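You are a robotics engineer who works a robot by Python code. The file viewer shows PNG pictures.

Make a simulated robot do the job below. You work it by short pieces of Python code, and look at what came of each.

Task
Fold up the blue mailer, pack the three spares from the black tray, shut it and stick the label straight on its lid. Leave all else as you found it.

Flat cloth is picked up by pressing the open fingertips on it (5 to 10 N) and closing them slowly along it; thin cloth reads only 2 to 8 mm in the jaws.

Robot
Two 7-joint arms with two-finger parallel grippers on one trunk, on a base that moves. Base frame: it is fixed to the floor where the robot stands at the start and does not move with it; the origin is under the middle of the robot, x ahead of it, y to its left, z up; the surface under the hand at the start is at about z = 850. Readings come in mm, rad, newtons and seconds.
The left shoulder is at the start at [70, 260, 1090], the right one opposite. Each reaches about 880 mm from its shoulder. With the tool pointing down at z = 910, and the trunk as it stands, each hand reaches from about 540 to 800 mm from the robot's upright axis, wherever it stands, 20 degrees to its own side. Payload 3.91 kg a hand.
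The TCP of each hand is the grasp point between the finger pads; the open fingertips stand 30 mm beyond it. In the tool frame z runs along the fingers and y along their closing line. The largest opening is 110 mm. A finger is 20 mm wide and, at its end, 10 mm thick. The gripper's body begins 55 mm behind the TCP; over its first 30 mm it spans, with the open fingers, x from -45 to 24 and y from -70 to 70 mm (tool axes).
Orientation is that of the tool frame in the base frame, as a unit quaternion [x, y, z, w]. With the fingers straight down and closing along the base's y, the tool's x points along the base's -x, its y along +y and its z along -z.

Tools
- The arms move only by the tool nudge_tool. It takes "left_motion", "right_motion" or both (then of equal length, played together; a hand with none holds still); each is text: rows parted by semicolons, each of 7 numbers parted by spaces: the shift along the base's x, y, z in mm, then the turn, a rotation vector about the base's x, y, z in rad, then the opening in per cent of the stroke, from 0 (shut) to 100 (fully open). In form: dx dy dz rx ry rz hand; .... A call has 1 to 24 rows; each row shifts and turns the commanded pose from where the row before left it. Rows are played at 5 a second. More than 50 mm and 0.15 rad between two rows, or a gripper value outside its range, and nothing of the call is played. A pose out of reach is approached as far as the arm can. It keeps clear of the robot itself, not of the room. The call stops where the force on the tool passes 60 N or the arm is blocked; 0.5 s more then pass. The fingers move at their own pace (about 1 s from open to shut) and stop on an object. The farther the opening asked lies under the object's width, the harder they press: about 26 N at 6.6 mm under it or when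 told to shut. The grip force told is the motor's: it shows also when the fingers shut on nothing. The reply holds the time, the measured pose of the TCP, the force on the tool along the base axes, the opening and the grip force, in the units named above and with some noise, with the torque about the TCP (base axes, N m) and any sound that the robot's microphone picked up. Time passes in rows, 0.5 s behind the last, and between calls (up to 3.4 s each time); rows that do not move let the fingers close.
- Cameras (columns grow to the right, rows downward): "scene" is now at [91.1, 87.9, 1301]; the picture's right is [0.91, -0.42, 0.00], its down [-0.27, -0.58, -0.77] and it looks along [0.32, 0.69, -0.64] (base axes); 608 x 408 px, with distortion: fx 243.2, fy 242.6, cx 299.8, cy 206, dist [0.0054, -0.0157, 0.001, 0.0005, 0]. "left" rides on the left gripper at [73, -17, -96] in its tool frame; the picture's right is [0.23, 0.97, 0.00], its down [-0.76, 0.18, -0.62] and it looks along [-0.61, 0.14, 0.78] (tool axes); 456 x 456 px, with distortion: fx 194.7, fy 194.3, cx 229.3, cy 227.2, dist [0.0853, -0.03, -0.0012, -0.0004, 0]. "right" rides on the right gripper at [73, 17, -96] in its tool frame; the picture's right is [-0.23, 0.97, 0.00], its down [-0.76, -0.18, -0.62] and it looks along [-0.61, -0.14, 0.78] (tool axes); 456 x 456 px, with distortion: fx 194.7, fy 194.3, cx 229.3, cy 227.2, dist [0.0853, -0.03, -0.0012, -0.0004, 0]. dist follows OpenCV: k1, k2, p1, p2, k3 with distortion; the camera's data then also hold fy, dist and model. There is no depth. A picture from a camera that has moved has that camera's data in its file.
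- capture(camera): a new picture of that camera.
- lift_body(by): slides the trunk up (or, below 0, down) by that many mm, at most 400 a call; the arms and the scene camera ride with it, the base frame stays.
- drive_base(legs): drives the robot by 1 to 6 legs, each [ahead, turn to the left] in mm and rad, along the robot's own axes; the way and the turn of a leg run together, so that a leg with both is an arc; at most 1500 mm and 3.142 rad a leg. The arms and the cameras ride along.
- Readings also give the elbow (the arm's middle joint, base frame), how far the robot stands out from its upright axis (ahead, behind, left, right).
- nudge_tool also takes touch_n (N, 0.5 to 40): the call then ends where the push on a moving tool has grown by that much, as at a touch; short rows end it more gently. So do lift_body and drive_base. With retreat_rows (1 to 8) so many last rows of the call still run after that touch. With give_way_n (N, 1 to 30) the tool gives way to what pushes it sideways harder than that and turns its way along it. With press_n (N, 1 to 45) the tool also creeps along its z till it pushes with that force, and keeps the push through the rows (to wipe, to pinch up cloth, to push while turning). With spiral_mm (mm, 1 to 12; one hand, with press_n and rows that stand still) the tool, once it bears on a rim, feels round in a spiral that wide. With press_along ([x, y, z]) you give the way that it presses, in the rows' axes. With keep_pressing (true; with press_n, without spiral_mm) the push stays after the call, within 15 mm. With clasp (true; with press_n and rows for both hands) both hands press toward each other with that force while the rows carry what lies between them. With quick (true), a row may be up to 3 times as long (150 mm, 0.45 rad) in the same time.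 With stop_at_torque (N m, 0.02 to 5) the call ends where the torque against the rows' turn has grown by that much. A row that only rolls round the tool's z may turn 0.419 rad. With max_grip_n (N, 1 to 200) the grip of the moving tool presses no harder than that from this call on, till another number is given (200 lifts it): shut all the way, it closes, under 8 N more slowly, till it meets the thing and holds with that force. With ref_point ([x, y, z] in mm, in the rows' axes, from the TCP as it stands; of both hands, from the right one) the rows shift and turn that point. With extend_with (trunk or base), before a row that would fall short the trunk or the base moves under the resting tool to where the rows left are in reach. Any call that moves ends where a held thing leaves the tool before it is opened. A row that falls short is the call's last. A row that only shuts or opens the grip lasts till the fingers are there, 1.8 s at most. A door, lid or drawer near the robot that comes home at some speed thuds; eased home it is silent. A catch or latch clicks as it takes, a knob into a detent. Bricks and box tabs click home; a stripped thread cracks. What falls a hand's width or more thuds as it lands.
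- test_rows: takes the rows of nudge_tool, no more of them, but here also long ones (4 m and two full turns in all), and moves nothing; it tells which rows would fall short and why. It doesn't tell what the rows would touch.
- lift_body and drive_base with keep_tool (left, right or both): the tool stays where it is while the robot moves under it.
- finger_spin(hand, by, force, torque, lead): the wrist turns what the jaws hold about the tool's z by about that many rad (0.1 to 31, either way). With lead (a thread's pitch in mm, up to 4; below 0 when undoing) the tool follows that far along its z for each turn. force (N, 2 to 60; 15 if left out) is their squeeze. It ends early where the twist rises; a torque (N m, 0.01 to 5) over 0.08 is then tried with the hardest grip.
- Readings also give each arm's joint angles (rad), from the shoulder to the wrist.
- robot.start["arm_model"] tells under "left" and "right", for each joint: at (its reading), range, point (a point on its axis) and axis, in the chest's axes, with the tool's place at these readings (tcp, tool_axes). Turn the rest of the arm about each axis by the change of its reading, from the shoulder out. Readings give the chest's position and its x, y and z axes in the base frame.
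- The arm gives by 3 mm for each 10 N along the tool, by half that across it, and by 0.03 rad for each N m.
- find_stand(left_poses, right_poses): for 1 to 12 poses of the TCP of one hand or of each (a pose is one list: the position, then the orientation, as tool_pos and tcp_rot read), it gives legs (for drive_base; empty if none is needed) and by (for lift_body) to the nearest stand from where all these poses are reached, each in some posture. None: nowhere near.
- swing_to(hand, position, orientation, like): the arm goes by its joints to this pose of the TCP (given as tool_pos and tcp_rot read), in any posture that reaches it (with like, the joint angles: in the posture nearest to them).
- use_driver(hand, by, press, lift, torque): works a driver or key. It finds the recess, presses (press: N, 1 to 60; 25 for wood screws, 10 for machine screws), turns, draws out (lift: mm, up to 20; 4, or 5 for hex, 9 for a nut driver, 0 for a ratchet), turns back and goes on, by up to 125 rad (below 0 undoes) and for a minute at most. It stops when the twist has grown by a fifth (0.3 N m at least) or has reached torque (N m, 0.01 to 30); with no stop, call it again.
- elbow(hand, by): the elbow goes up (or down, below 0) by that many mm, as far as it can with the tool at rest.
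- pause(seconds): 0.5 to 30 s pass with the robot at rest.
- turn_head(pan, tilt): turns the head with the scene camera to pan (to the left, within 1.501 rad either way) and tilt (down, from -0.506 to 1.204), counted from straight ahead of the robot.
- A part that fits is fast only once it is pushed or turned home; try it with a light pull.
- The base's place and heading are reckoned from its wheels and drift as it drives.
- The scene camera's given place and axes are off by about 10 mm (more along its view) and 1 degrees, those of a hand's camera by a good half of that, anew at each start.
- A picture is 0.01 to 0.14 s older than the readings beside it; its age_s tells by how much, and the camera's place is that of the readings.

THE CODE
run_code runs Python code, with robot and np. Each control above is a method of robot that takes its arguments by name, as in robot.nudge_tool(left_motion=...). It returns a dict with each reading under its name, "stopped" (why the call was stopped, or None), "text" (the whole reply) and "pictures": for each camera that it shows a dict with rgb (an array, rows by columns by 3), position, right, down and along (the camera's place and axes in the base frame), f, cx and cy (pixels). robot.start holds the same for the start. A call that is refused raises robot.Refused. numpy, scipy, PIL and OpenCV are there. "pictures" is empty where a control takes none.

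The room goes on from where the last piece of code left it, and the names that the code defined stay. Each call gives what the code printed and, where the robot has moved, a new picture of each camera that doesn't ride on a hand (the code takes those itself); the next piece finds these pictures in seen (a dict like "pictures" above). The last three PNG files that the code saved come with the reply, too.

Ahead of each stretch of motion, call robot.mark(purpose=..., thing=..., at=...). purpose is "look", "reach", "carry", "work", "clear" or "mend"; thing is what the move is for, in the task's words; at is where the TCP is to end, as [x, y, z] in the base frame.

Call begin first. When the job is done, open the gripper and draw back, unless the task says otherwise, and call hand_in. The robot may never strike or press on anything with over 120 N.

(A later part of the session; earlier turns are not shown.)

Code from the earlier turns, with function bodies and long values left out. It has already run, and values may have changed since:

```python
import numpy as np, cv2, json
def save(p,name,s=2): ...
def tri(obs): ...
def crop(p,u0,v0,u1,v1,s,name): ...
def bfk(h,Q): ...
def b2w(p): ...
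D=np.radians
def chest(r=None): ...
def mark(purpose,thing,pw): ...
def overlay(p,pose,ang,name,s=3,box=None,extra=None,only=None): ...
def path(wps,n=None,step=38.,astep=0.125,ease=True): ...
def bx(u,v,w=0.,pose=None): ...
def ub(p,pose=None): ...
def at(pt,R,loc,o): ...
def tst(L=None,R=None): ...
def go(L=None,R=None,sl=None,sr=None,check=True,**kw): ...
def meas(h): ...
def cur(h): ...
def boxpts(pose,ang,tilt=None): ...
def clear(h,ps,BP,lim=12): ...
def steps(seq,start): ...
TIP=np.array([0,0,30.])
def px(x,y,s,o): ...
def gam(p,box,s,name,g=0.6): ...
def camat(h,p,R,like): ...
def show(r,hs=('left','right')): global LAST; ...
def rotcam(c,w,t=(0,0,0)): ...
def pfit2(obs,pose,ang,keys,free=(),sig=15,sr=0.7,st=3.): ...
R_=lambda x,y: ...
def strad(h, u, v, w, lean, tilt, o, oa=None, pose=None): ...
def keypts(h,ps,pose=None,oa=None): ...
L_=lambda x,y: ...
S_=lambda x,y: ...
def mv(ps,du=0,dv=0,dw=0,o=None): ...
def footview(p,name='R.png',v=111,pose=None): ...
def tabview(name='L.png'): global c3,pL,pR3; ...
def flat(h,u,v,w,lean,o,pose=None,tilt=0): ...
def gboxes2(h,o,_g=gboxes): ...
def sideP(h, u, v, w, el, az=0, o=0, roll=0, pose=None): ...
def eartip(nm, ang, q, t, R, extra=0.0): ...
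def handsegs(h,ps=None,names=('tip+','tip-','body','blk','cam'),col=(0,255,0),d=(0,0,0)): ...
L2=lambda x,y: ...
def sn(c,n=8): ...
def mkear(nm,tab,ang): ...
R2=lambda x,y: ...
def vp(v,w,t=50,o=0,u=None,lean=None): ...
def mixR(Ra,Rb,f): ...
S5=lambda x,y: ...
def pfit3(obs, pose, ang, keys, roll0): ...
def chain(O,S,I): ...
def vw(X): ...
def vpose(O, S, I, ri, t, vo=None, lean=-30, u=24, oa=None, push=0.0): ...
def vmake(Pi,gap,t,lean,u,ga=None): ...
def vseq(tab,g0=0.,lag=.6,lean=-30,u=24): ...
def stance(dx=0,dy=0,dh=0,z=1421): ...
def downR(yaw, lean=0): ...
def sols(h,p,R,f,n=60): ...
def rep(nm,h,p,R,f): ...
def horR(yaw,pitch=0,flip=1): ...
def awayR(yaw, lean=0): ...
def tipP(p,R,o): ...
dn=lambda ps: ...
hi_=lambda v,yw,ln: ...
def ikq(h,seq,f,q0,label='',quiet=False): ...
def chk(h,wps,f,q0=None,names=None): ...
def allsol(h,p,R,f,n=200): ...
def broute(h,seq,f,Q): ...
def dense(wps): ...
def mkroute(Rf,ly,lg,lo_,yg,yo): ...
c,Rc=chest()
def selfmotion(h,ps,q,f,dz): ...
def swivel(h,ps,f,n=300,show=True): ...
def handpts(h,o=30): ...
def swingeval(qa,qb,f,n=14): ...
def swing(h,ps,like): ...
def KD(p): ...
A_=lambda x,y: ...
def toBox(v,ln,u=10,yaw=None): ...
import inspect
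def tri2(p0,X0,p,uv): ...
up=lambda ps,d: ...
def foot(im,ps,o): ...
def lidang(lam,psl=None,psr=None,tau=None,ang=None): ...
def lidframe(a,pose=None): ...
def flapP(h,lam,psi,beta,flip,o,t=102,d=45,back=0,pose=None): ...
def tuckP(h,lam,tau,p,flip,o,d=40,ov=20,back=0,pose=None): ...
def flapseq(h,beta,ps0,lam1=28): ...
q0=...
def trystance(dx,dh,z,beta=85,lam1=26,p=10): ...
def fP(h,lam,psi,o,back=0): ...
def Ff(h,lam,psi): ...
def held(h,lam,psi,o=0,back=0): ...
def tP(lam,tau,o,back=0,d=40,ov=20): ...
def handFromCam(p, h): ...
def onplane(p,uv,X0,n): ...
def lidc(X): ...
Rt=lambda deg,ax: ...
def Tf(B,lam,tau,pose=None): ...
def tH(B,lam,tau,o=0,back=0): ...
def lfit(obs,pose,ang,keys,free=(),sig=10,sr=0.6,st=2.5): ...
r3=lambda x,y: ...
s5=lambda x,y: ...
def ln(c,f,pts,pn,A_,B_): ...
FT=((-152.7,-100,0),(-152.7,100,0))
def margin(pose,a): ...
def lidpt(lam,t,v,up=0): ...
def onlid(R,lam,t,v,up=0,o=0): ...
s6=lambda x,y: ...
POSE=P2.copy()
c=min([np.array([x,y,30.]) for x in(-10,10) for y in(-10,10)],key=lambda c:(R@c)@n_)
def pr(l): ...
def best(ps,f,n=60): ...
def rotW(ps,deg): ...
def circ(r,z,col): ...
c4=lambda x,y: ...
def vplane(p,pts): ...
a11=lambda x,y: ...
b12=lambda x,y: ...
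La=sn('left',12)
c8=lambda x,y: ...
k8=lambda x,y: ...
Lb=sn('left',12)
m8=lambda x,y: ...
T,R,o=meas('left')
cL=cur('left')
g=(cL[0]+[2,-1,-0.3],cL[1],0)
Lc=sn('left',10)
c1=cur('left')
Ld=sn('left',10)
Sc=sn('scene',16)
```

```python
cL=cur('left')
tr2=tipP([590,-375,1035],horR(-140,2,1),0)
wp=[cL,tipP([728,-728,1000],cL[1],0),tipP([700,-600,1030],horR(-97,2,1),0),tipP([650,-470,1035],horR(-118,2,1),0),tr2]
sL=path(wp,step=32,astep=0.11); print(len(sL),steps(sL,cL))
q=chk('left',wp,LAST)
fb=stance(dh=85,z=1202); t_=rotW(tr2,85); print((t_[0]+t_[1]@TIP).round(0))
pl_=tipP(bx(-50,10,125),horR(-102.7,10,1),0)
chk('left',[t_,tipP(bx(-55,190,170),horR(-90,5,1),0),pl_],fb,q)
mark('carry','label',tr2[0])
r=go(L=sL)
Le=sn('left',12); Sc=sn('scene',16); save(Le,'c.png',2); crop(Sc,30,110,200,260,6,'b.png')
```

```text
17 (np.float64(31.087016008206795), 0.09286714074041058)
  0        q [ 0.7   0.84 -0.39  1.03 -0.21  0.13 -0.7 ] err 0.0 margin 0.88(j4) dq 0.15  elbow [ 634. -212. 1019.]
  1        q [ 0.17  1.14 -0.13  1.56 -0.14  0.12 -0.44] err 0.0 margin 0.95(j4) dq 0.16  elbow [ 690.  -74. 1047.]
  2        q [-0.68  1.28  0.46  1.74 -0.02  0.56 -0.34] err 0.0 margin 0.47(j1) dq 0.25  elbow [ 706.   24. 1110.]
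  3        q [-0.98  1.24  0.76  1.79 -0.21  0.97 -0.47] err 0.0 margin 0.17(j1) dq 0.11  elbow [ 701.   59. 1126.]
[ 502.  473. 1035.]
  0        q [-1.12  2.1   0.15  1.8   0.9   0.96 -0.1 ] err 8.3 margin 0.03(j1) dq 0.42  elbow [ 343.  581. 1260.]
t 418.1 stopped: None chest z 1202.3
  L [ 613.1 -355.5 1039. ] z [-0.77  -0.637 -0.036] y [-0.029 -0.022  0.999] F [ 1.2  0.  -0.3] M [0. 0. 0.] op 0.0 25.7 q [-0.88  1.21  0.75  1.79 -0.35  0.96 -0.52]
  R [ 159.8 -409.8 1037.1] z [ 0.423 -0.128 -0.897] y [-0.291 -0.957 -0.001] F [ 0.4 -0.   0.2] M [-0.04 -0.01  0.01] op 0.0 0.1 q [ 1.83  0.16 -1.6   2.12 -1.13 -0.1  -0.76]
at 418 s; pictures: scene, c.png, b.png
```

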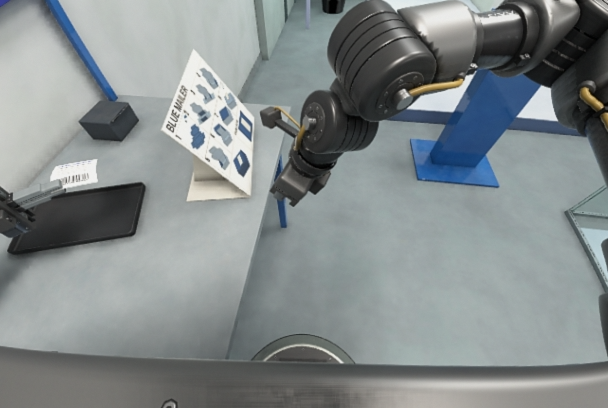

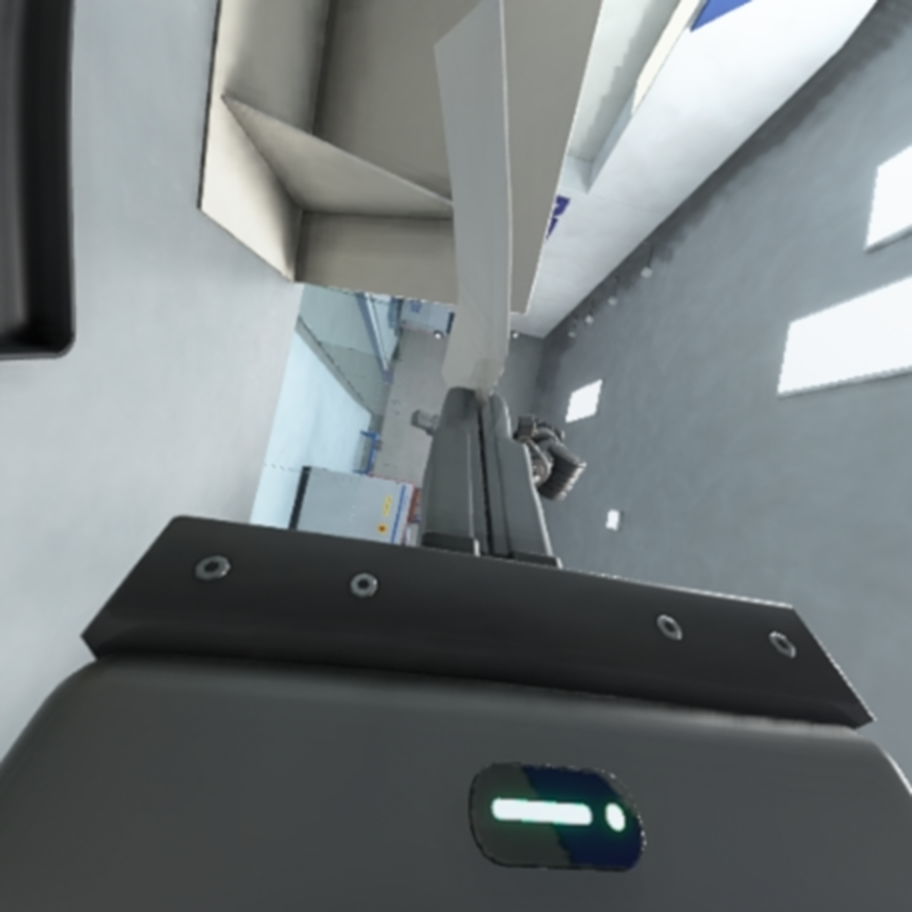

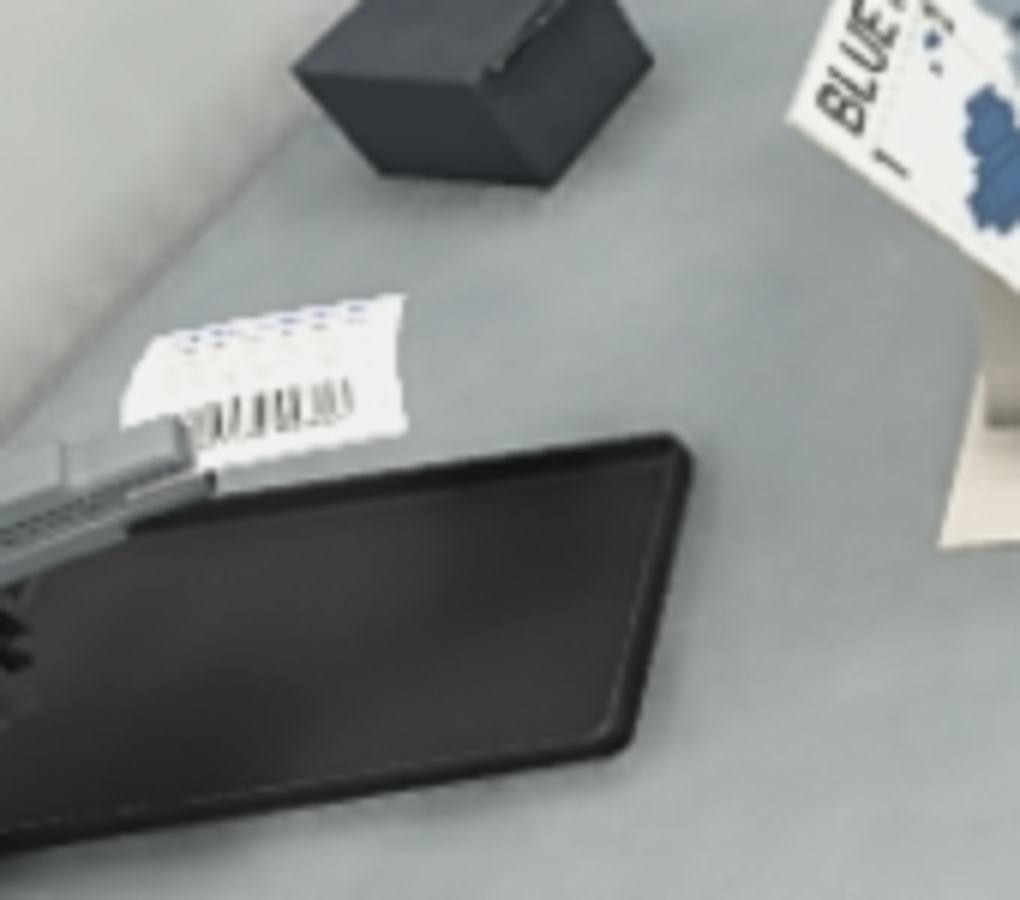

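```python
mark('carry','label',rotW(tr2,85)[0])
r=robot.drive_base(legs=[[0,D(85)]]); show(r); print(r['robot x, y, heading'],b2w(r['chest position']))
S=sn('scene',20); Rr_=sn('right',12); Le=sn('left',12)
AN=lidang(91,88,88,88)
overlay(S,POSE,AN,'a.png',s=4,box=(60,100,380,300),only=('L','F','B','Sl','Sr')); overlay(Rr_,POSE,AN,'b.png',s=3,only=('L','F','B','Sl','Sr'),box=(100,0,400,290)); save(Le,'c.png',2)
```

```text
t 422.3 stopped: None chest z 1203.2
  L [ 474.1  506.9 1038.1] z [ 0.58  -0.814 -0.035] y [ 0.019 -0.03   0.999] F [0.2 0.2 0.1] M [0.01 0.04 0.02] op 0.0 25.1 q [-0.88  1.21  0.74  1.78 -0.35  0.96 -0.52]
  R [ 495.6   50.5 1035.8] z [ 0.158  0.412 -0.898] y [ 0.933 -0.36  -0.001] F [ 0.6 -0.3 -0.2] M [ 0.02 -0.01  0.  ] op 0.0 0.1 q [ 1.83  0.16 -1.6   2.13 -1.13 -0.1  -0.76]
[-49.7, 446.9, 0.343] [  81.111   -0.503 1203.2  ]
at 422 s; pictures: scene, a.png, b.png, c.png
```

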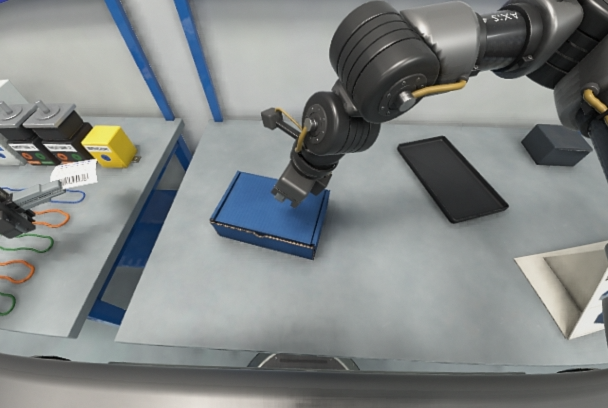

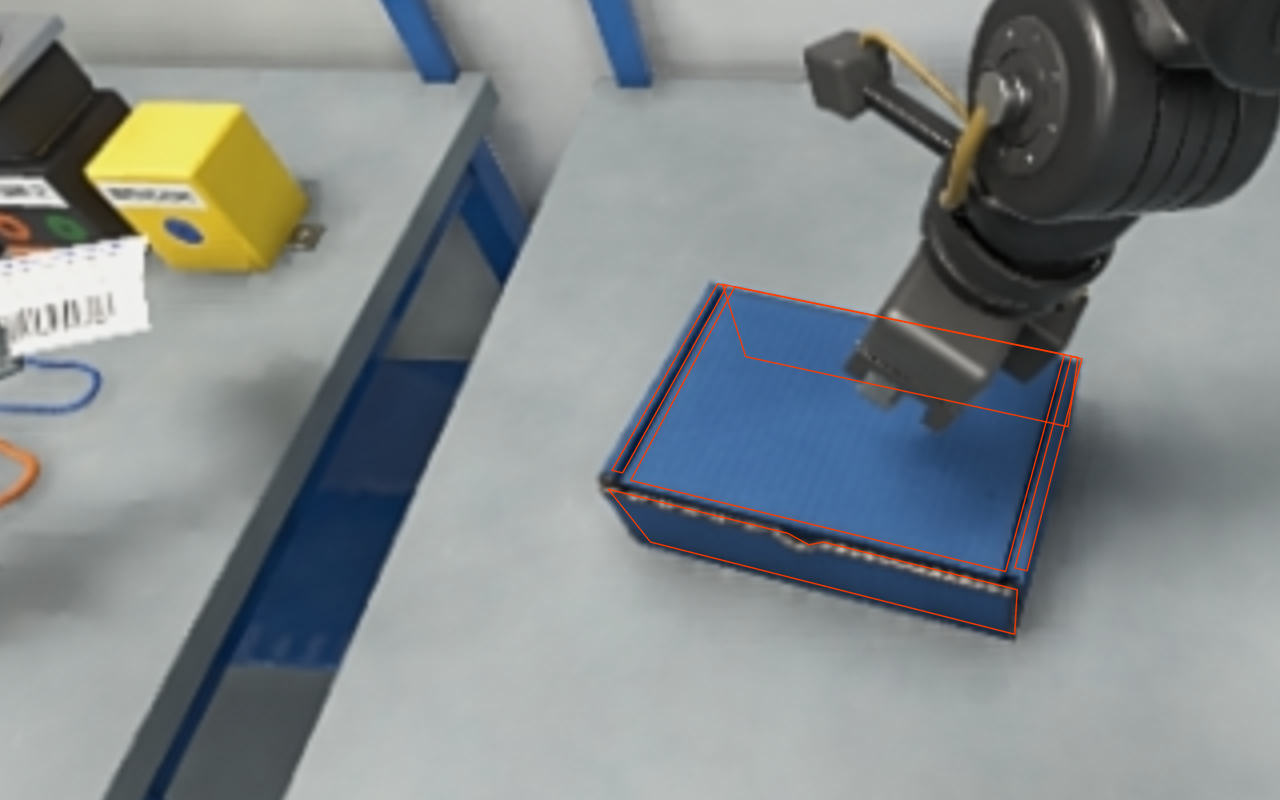

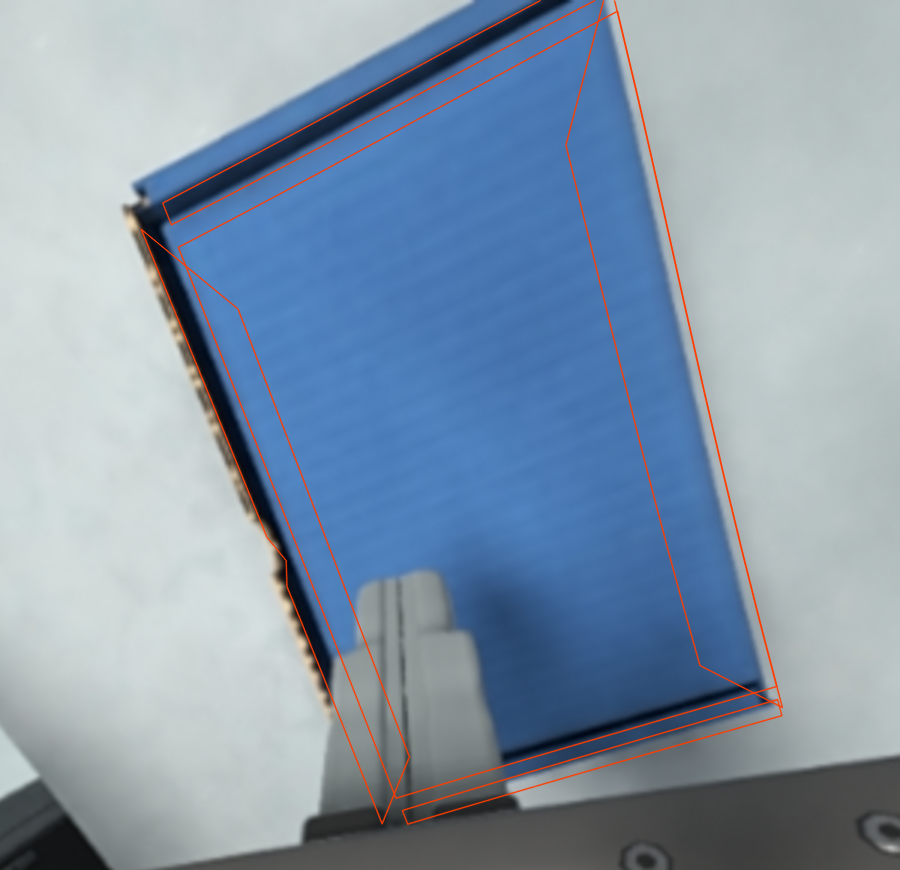

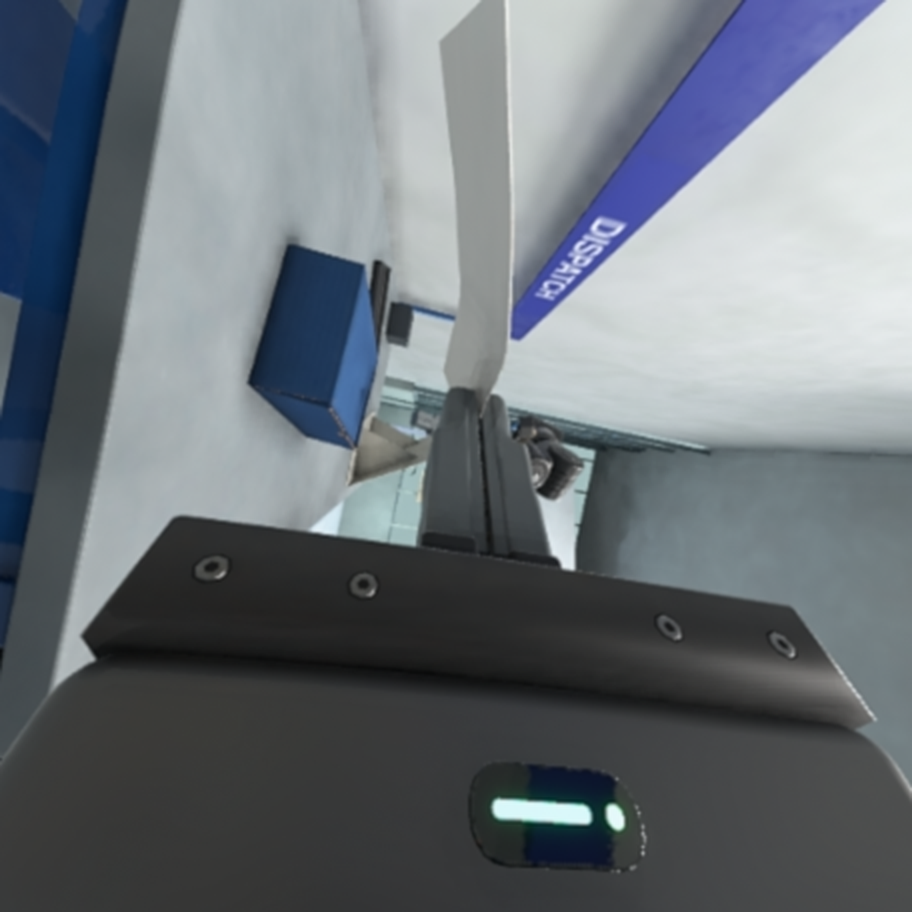

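```python
gam(Rr_,(120,0,380,250),4,'b.png',0.8); gam(S,(200,160,340,270),8,'a.png',0.8); crop(S,20,150,110,215,12,'c.png')
```

```text
at 422 s; pictures: b.png, a.png, c.png
```

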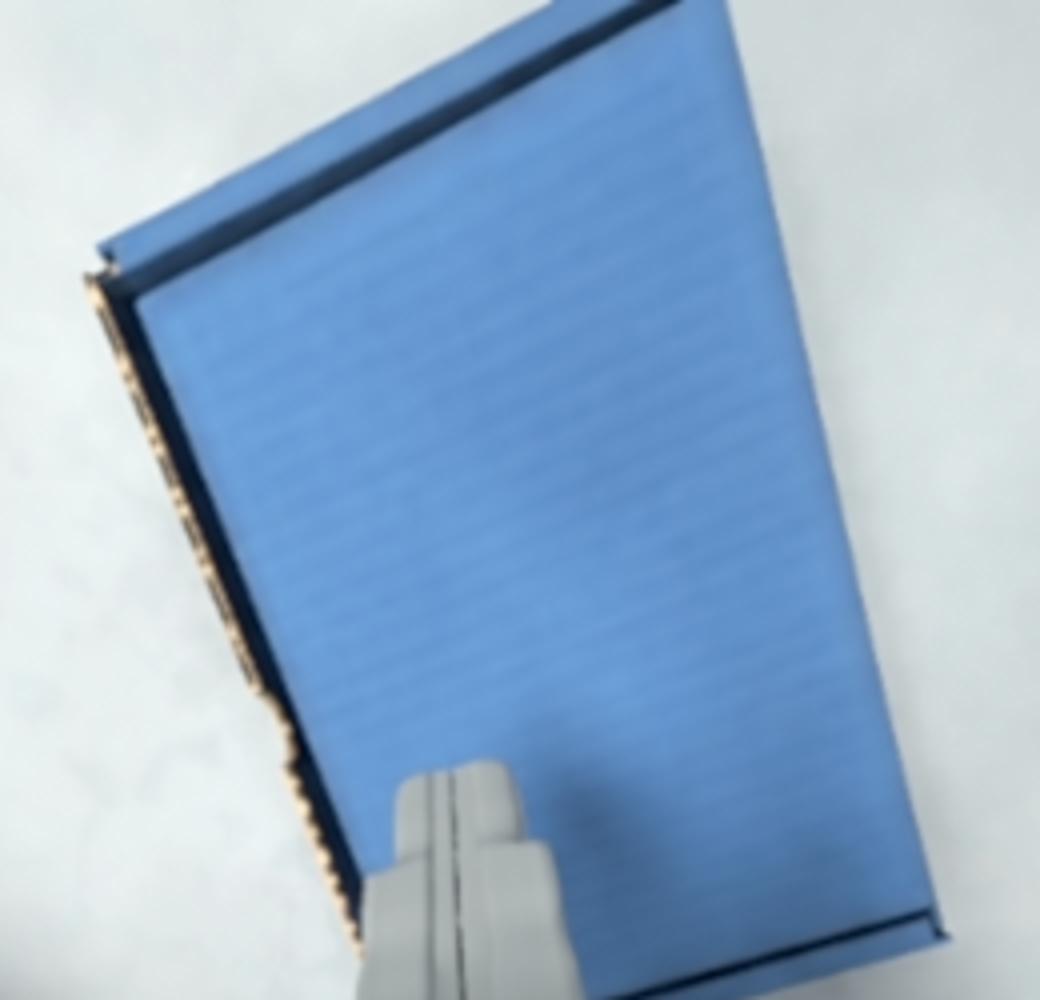

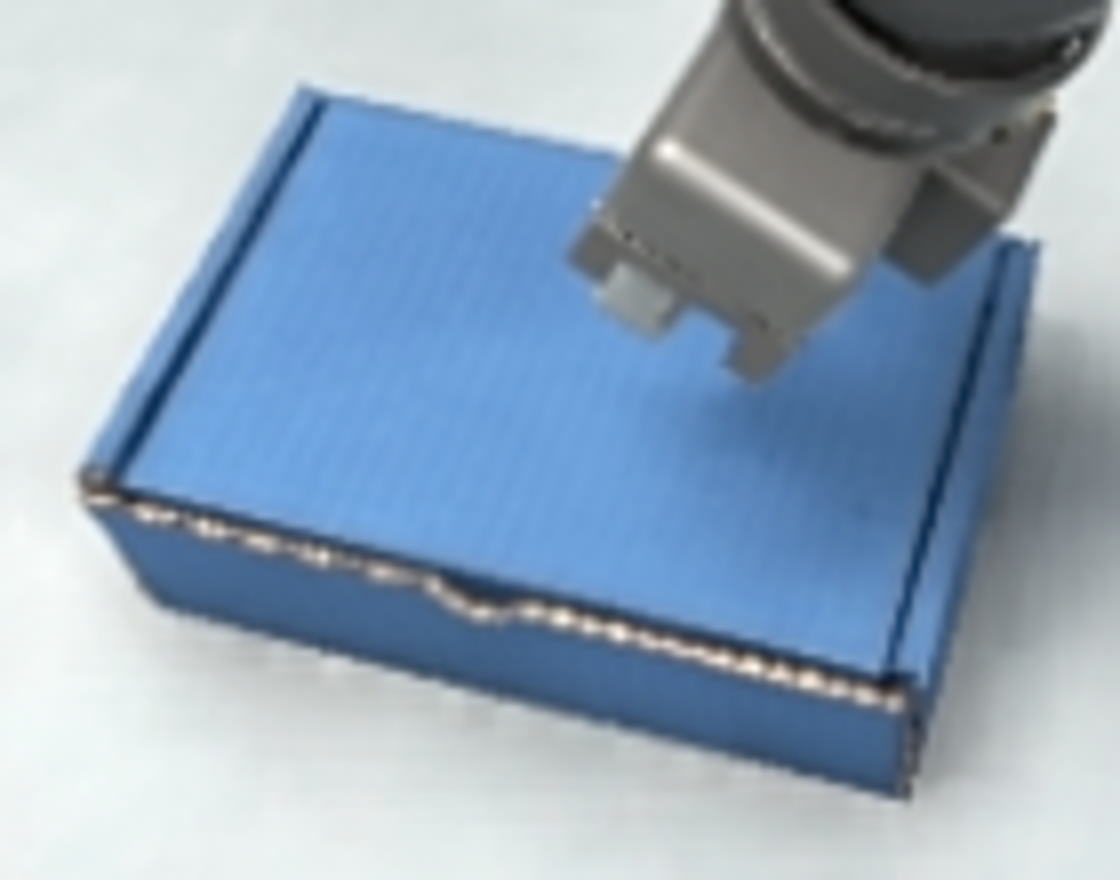

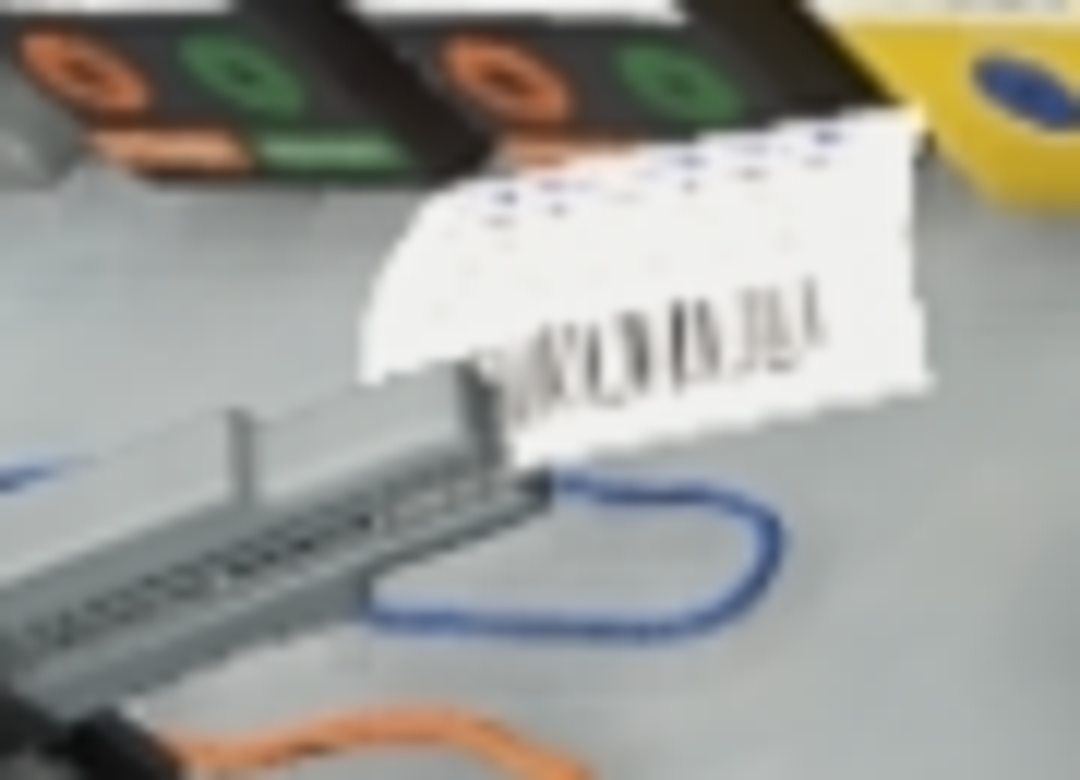

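```python
r4=lambda x,y:px(x,y,4,(120,0)); s8=lambda x,y:px(x,y,8,(200,160))
LB=((152.0,-100,-1),(152.0,100,-1)); LF=((304.4,-100,-1),(304.4,100,-1)); LL=((160,109.3,-1),(300,109.3,-1)); LR=((160,-109.3,-1),(300,-109.3,-1))
WL=((-70,120.3,78.5),(70,120.3,78.5)); WRr=((-70,-120.3,78.5),(70,-120.3,78.5))
obs=ln(Rr_,r4,[(726,5),(935,900)],'L',*LB)+ln(Rr_,r4,[(140,312),(362,870)],'L',*LF)+ln(Rr_,r4,[(145,296),(675,5)],'L',*LL)+ln(Rr_,r4,[(620,997),(925,910)],'L',*LR)
obs+=ln(Rr_,r4,[(105,243),(545,4)],'base',*WL)+ln(Rr_,r4,[(760,998),(945,939)],'base',*WRr)+ln(Rr_,r4,[(97,295),(240,655),(352,930)],'F',*FT)
obs+=ln(S,s8,[(330,92),(615,153)],'L',*LB)+ln(S,s8,[(130,484),(875,673)],'L',*LF)+ln(S,s8,[(110,503),(890,695)],'F',*FT)+ln(S,s8,[(165,609),(900,797)],'base',(-78,-100,-1),(-78,100,-1))+ln(S,s8,[(298,92),(85,462)],'base',*WL)+ln(S,s8,[(328,105),(127,476)],'L',*LL)
P2,A3,(S2,)=lfit(obs,POSE,AN,('B','F','L'),free=(S,),sig=2)
POSE=P2.copy(); AN=dict(A3); margin(POSE,AN)
T,R,o=meas('left'); q12=lambda x,y:px(x,y,12,(20,150))
gam(Le,(200,0,280,215),5,'c.png',1.0)
for nm,a,b in (('NR',(444,378),(933,385)),('FR',(440,43),(925,105))):
    X,e=tri([(Le,R2(*a)),(S,q12(*b))]); print(nm,((X-T)@R).round(1),np.round(e,1))
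for nm,b,z in (('FL',(425,205),11),('kinkL',(365,330),11)):
    print(nm,((onplane(S,q12(*b),T+z*R[:,2],R[:,2])-T)@R).round(1))
for uv in ((482,400),(503,360),(511,310),(512,200),(510,100),(508,5)): print('left edge',((onplane(Le,R2(*uv),T+11*R[:,2],R[:,2])-T)@R).round(1))
for uv in ((444,378),(450,345),(458,290),(458,240),(454,170),(447,100),(440,43)): print('right edge',((onplane(Le,R2(*uv),T+91*R[:,2],R[:,2])-T)@R).round(1))
overlay(Le,None,None,'b.png',s=5,box=(200,150,300,260),extra=handsegs('left',names=('tip+','tip-')))
```

```text
lfit [538.7  92.1 851.5] shift [-3.1  6.1  0. ] yaw -13.02 {'B': 91.8, 'F': 84.8, 'L': 90.0} cam [ 0.3 -0.  -0.  -2.1  0.3  0.7] 
res [-1.1 -1.   0.9  1.5  0.2  0.1 -0.2 -0.2  0.2 -0.1  0.3 -1.   0.2 -0.4 -0.1 -0.3 -0.5  0.6 -0.   0.1  0.3 -0.1  0.  -0.   0.1  0.   0.1]
hinge [74.5  0.  76.5] tip [-77.1   0.    1.9] wall [-82.2   0.   75.7] r tip 168.9 r wall 156.7 lam 91.8
NR [-17.8 -10.1  87.8] [0.9 0.9]
FR [ 94.4 -35.6  85.1] [0.9 0.9]
FL [ 90.7 -20.8  11. ]
kinkL [37.2 -4.2 11. ]
left edge [17.3 -2.4 11. ]
left edge [31.4 -0.2 11. ]
left edge [45.3 -2.4 11. ]
left edge [67.9 -9.9 11. ]
left edge [ 82.9 -15.5  11. ]
left edge [ 94.3 -19.7  11. ]
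right edge [-18.7  -9.2  91. ]
right edge [ -0.6 -10.1  91. ]
right edge [ 25.1 -12.3  91. ]
right edge [ 44.  -16.8  91. ]
right edge [ 65.6 -23.6  91. ]
right edge [ 83.3 -30.2  91. ]
right edge [ 95.6 -35.2  91. ]
at 422 s; pictures: c.png, b.png
```

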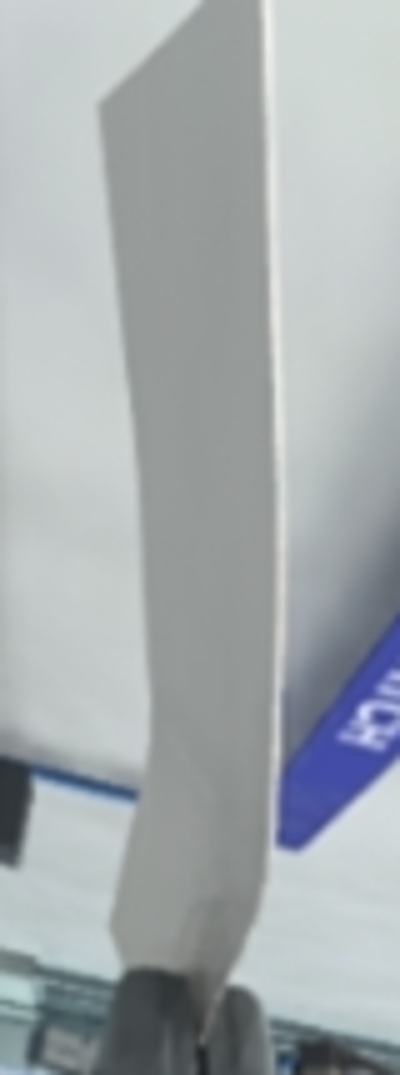

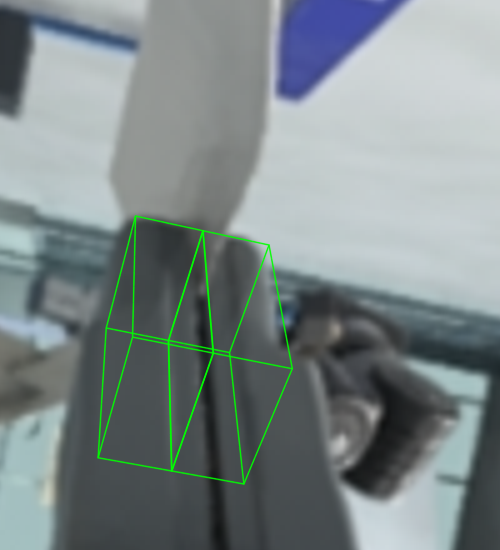

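```python
BP=boxpts(POSE,AN); YB=np.degrees(POSE[3])
Rlab=horR(YB-90,20,1)
LABT={'NL':np.array([-9.5,0,11]),'NR':np.array([-13,-10,88]),'FR':np.array([94.4,-35.6,85]),'FL':np.array([94,-20,11])}
def labpts(ps): return {k:ub(ps[0]+ps[1]@v).round(0) for k,v in LABT.items()}
fin=at(bx(-54,15,117),Rlab,LABT['NL'],0); print('final tip',ub(fin[0]+fin[1]@TIP).round(1),clear('left',fin,BP,lim=20),labpts(fin))
hov=mv(fin,du=6,dv=-10,dw=48); print('hover',labpts(hov))
cL=cur('left'); cR=cur('right')
wL=[cL,tipP(bx(-70,200,185),horR(-82,10,1),0),mv(hov,dv=45,dw=8),hov]
waitR=tipP(bx(72,-98,132),awayR(YB+92,26),0)
wR=[cR,tipP(bx(20,-80,152),mixR(cR[1],waitR[1],.5),0),waitR]
sL=path(wL,n=19); sR=path(wR,n=9); sR+=[sR[-1]]*(len(sL)-len(sR))
print(steps(sL,cL),steps(sR,cR))
chk('left',wL+[fin],LAST); chk('right',wR+[tipP(bx(45,-40,82),waitR[1],0),tipP(bx(-50,10,82),waitR[1],0)],LAST)
print(tst(L=sL,R=sR))
```

```text
final tip [-44.5  -2.9 110.5] table 85(body) body/L:8 body/Il:9 body/Sl:9 body/Ol:11 body/dl:11 body/T:12 body/eFl:12 {'NL': array([-54.,  15., 117.]), 'NR': array([-57., -54.,  81.]), 'FR': array([ 50., -42.,  58.]), 'FL': array([49., 22., 98.])}
hover {'NL': array([-48.,   5., 165.]), 'NR': array([-51., -64., 129.]), 'FR': array([ 56., -52., 106.]), 'FL': array([ 56.,  12., 146.])}
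(np.float64(22.75206754295656), 0.06250632647971689) (np.float64(17.098648532543397), 0.024201265459230726)
  0        q [-0.95  1.87  0.3   1.93  0.34  0.88 -0.31] err 0.0 margin 0.20(j1) dq 0.36  elbow [ 255.  621. 1250.]
  1        q [-1.12  2.42  0.43  1.99  0.43  0.7  -0.29] err 0.0 margin 0.03(j1) dq 0.14  elbow [ 417.  506. 1305.]
  2        q [-1.12  2.54  0.4   2.05  0.51  0.55 -0.27] err 7.5 margin 0.03(j2) dq 0.10  elbow [ 441.  472. 1316.]
  3        q [-1.12  2.54  0.35  2.06  0.52  0.54 -0.31] err 21.9 margin 0.03(j2) dq 0.05  elbow [ 440.  473. 1315.]
  0        q [ 1.79  0.34 -1.62  2.08 -1.09 -0.02 -1.06] err 0.0 margin 0.36(j5) dq 0.15 stand 246 elbow [ 516. -349. 1283.]
  1        q [ 1.74  0.41 -1.66  1.92 -1.05  0.07 -1.38] err 0.0 margin 0.40(j5) dq 0.16 stand 218 elbow [ 512. -377. 1262.]
  2        q [ 1.65  0.25 -1.7   1.84 -1.01 -0.06 -1.34] err 0.0 margin 0.43(j5) dq 0.06 stand 223 elbow [ 530. -316. 1228.]
  3        q [ 1.65  0.04 -1.68  1.96 -1.06 -0.2  -1.05] err 0.0 margin 0.41(j5) dq 0.10 stand 253 elbow [ 534. -237. 1231.]
every row is in reach
at 422 s; pictures: scene
```

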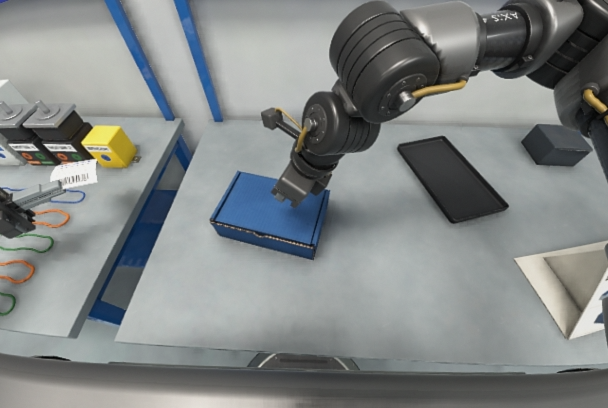

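```python
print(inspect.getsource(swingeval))
q0=np.array(LAST['left_joint angles'])
# variants of the tool path
for nm,mid_ in (('fwd',[tipP([570,400,1015],horR(-50,3,1),0),tipP(bx(-25,150,185),horR(-70,10,1),0)]),('yawlate',[tipP([520,330,1030],horR(-48,2,1),0),tipP(bx(-45,90,180),horR(-62,6,1),0)]),('yawlate2',[tipP([515,300,1025],horR(-42,0,1),0),tipP(bx(-45,60,178),horR(-58,6,1),0)])):
    print(nm); chk('left',[cL]+mid_+[hov,fin],LAST)
b=best(hov,LAST); print('best',b[0].round(2),b[1],b[2][3].round(0))
pre_=mv(hov,dv=50,dw=15); b=best(pre_,LAST); print('best pre',b[0].round(2),b[1],b[2][3].round(0))
c,Rc=chest(LAST)
for f in np.linspace(0,1,9):
    q=q0+(b[0]-q0)*f; out=bfk('left',q[None]); 
    T_=out[0][0]@Rc.T+c; R_=Rc@out[1][0]; print(round(f,2),T_.round(0),'z',R_[:,2].round(2),'y',R_[:,1].round(2))
```

```text
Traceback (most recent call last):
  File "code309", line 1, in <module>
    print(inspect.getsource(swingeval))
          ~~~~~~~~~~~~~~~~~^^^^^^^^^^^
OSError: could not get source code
at 422 s; pictures: none, as the robot has not moved
```

```python
q0=np.array(LAST['left_joint angles'])
for nm,mid_ in (('fwd',[tipP([570,400,1015],horR(-50,3,1),0),tipP(bx(-25,150,185),horR(-70,10,1),0)]),('yawlate',[tipP([520,330,1030],horR(-48,2,1),0),tipP(bx(-45,90,180),horR(-62,6,1),0)]),('yawlate2',[tipP([515,300,1025],horR(-42,0,1),0),tipP(bx(-45,60,178),horR(-58,6,1),0)])):
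    print(nm); chk('left',[cL]+mid_+[hov,fin],LAST)
b=best(hov,LAST); print('best',b[0].round(2),b[1],b[2][3].round(0))
pre_=mv(hov,dv=50,dw=15); b=best(pre_,LAST); print('best pre',b[0].round(2),b[1],b[2][3].round(0))
out=bfk('left',q0[None]); print([np.shape(o_) for o_ in out])
c,Rc=chest(LAST)
for f in np.linspace(0,1,9):
    q=q0+(b[0]-q0)*f; out=bfk('left',q[None]); 
    T_=out[0][0]@Rc.T+c; R_=Rc@out[1][0]; print(round(f,2),T_.round(0),'z',R_[:,2].round(2),'y',R_[:,1].round(2))
```

```text
fwd
  0        q [-0.37  1.31  0.08  1.9  -0.09  0.59 -0.44] err 0.0 margin 0.36(j1) dq 0.22  elbow [ 133.  627. 1104.]
  1        q [ 0.34  1.18 -0.36  2.1  -0.56  0.45 -0.45] err 0.0 margin 0.41(j4) dq 0.16  elbow [ 218.  608. 1068.]
  2        q [ 0.88  0.75 -0.75  2.   -1.09  0.48 -0.6 ] err 0.0 margin 0.38(j5) dq 0.14  elbow [ 380.  509. 1037.]
  3        q [ 0.8   0.78 -0.8   1.95 -1.08  0.48 -0.74] err 0.0 margin 0.38(j5) dq 0.07  elbow [ 362.  514. 1021.]
yawlate
  0        q [-0.6   1.2   0.3   2.23 -0.13  0.33 -0.48] err 0.0 margin 0.29(j4) dq 0.14  elbow [  90.  615. 1080.]
  1        q [ 0.13  1.1  -0.3   2.35 -0.4   0.1  -0.45] err 0.0 margin 0.16(j4) dq 0.21  elbow [ 192.  595. 1029.]
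  2        q [ 0.88  0.75 -0.74  2.   -1.1   0.48 -0.6 ] err 0.0 margin 0.20(j4) dq 0.13  elbow [ 380.  507. 1035.]
  3        q [ 0.8   0.77 -0.79  1.95 -1.09  0.48 -0.75] err 0.0 margin 0.37(j5) dq 0.07  elbow [ 362.  513. 1019.]
yawlate2
  0        q [-0.53  1.08  0.19  2.35 -0.12  0.12 -0.57] err 0.0 margin 0.17(j4) dq 0.18  elbow [  79.  596. 1039.]
  1        q [ 0.13  0.99 -0.31  2.44 -0.44 -0.1  -0.46] err 0.0 margin 0.07(j4) dq 0.18  elbow [197. 574. 995.]
  2        q [ 0.87  0.74 -0.73  2.   -1.12  0.48 -0.6 ] err 0.0 margin 0.12(j4) dq 0.11  elbow [ 380.  506. 1032.]
  3        q [ 0.79  0.77 -0.77  1.94 -1.1   0.48 -0.75] err 0.0 margin 0.36(j5) dq 0.07  elbow [ 362.  511. 1017.]
best [ 1.19  0.89 -1.3   2.03 -0.66  0.55 -0.52] 0.48581780025598675 [ 386.  541. 1115.]
best pre [ 1.32  0.99 -1.42  1.98 -0.62  0.7  -0.54] 0.5344169699675363 [ 366.  565. 1150.]
[(1, 3), (1, 3, 3), (1, 7, 3), (1, 7, 3)]
0.0 [ 474.  506. 1039.] z [ 0.58 -0.81 -0.04] y [ 0.02 -0.03  1.  ]
0.12 [ 489.  464. 1022.] z [ 0.53 -0.85  0.02] y [0.03 0.04 1.  ]
0.25 [ 507.  414. 1014.] z [ 0.45 -0.89  0.06] y [0.04 0.09 0.99]
0.38 [ 523.  358. 1014.] z [ 0.35 -0.93  0.09] y [0.05 0.11 0.99]
0.5 [ 533.  301. 1020.] z [ 0.23 -0.97  0.08] y [0.06 0.1  0.99]
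0.62 [ 535.  248. 1029.] z [ 0.09 -1.    0.04] y [0.05 0.04 1.  ]
0.75 [ 531.  205. 1036.] z [-0.04 -1.   -0.05] y [ 0.03 -0.05  1.  ]
0.88 [ 523.  176. 1038.] z [-0.14 -0.97 -0.18] y [-0.02 -0.18  0.98]
1.0 [ 516.  164. 1035.] z [-0.21 -0.92 -0.34] y [-0.08 -0.33  0.94]
at 422 s; pictures: none, as the robot has not moved
```

```python
wL=[cL,tipP([570,400,1018],horR(-50,3,1),0),tipP(bx(-25,150,182),horR(-72,10,1),0),hov]
sL=path(wL,n=20); sR=path(wR,n=9); sR+=[sR[-1]]*(len(sL)-len(sR))
print(steps(sL,cL)); ikq('left',sL,LAST,LAST['left_joint angles'],'L'); print([int(labpts(b)['FR'][2]) for b in sL])
mark('carry','label',fin[0])
r=go(L=sL,R=sR)
S=sn('scene',20); Rr_=sn('right',12); Le=sn('left',12)
ON2=('L','F')
overlay(S,POSE,AN,'a.png',s=6,box=(170,120,360,270),only=ON2); overlay(Rr_,POSE,AN,'b.png',s=3,only=ON2,box=(0,0,340,290)); overlay(Le,POSE,AN,'c.png',s=3,only=ON2,box=(60,0,360,290))
```

```text
(np.float64(27.763812978170844), 0.07728308494087113)
  L        q [ 0.88  0.75 -0.76  2.   -1.09  0.49 -0.6 ] err 0.0 margin 0.33(j1) dq 0.16  elbow [ 380.  509. 1037.]
[144, 138, 134, 130, 128, 128, 129, 131, 134, 137, 138, 137, 136, 133, 130, 126, 121, 115, 109, 106]
t 426.8 stopped: None chest z 1203.2
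  L [ 504.3  114.4 1020.4] z [-0.21  -0.915 -0.344] y [-0.075 -0.336  0.939] F [-0.9  0.1  0.4] M [-0.01 -0.01  0.01] op 0.0 25.3 q [ 0.88  0.75 -0.75  2.   -1.1   0.48 -0.59]
  R [ 582.5  -33.1 1010.1] z [ 0.077  0.433 -0.898] y [ 0.982 -0.187 -0.006] F [ 0.5 -0.6 -0.1] M [-0.02  0.02 -0.01] op 0.0 0.0 q [ 1.74  0.42 -1.65  1.91 -1.06  0.07 -1.39]
at 427 s; pictures: scene, a.png, b.png, c.png
```

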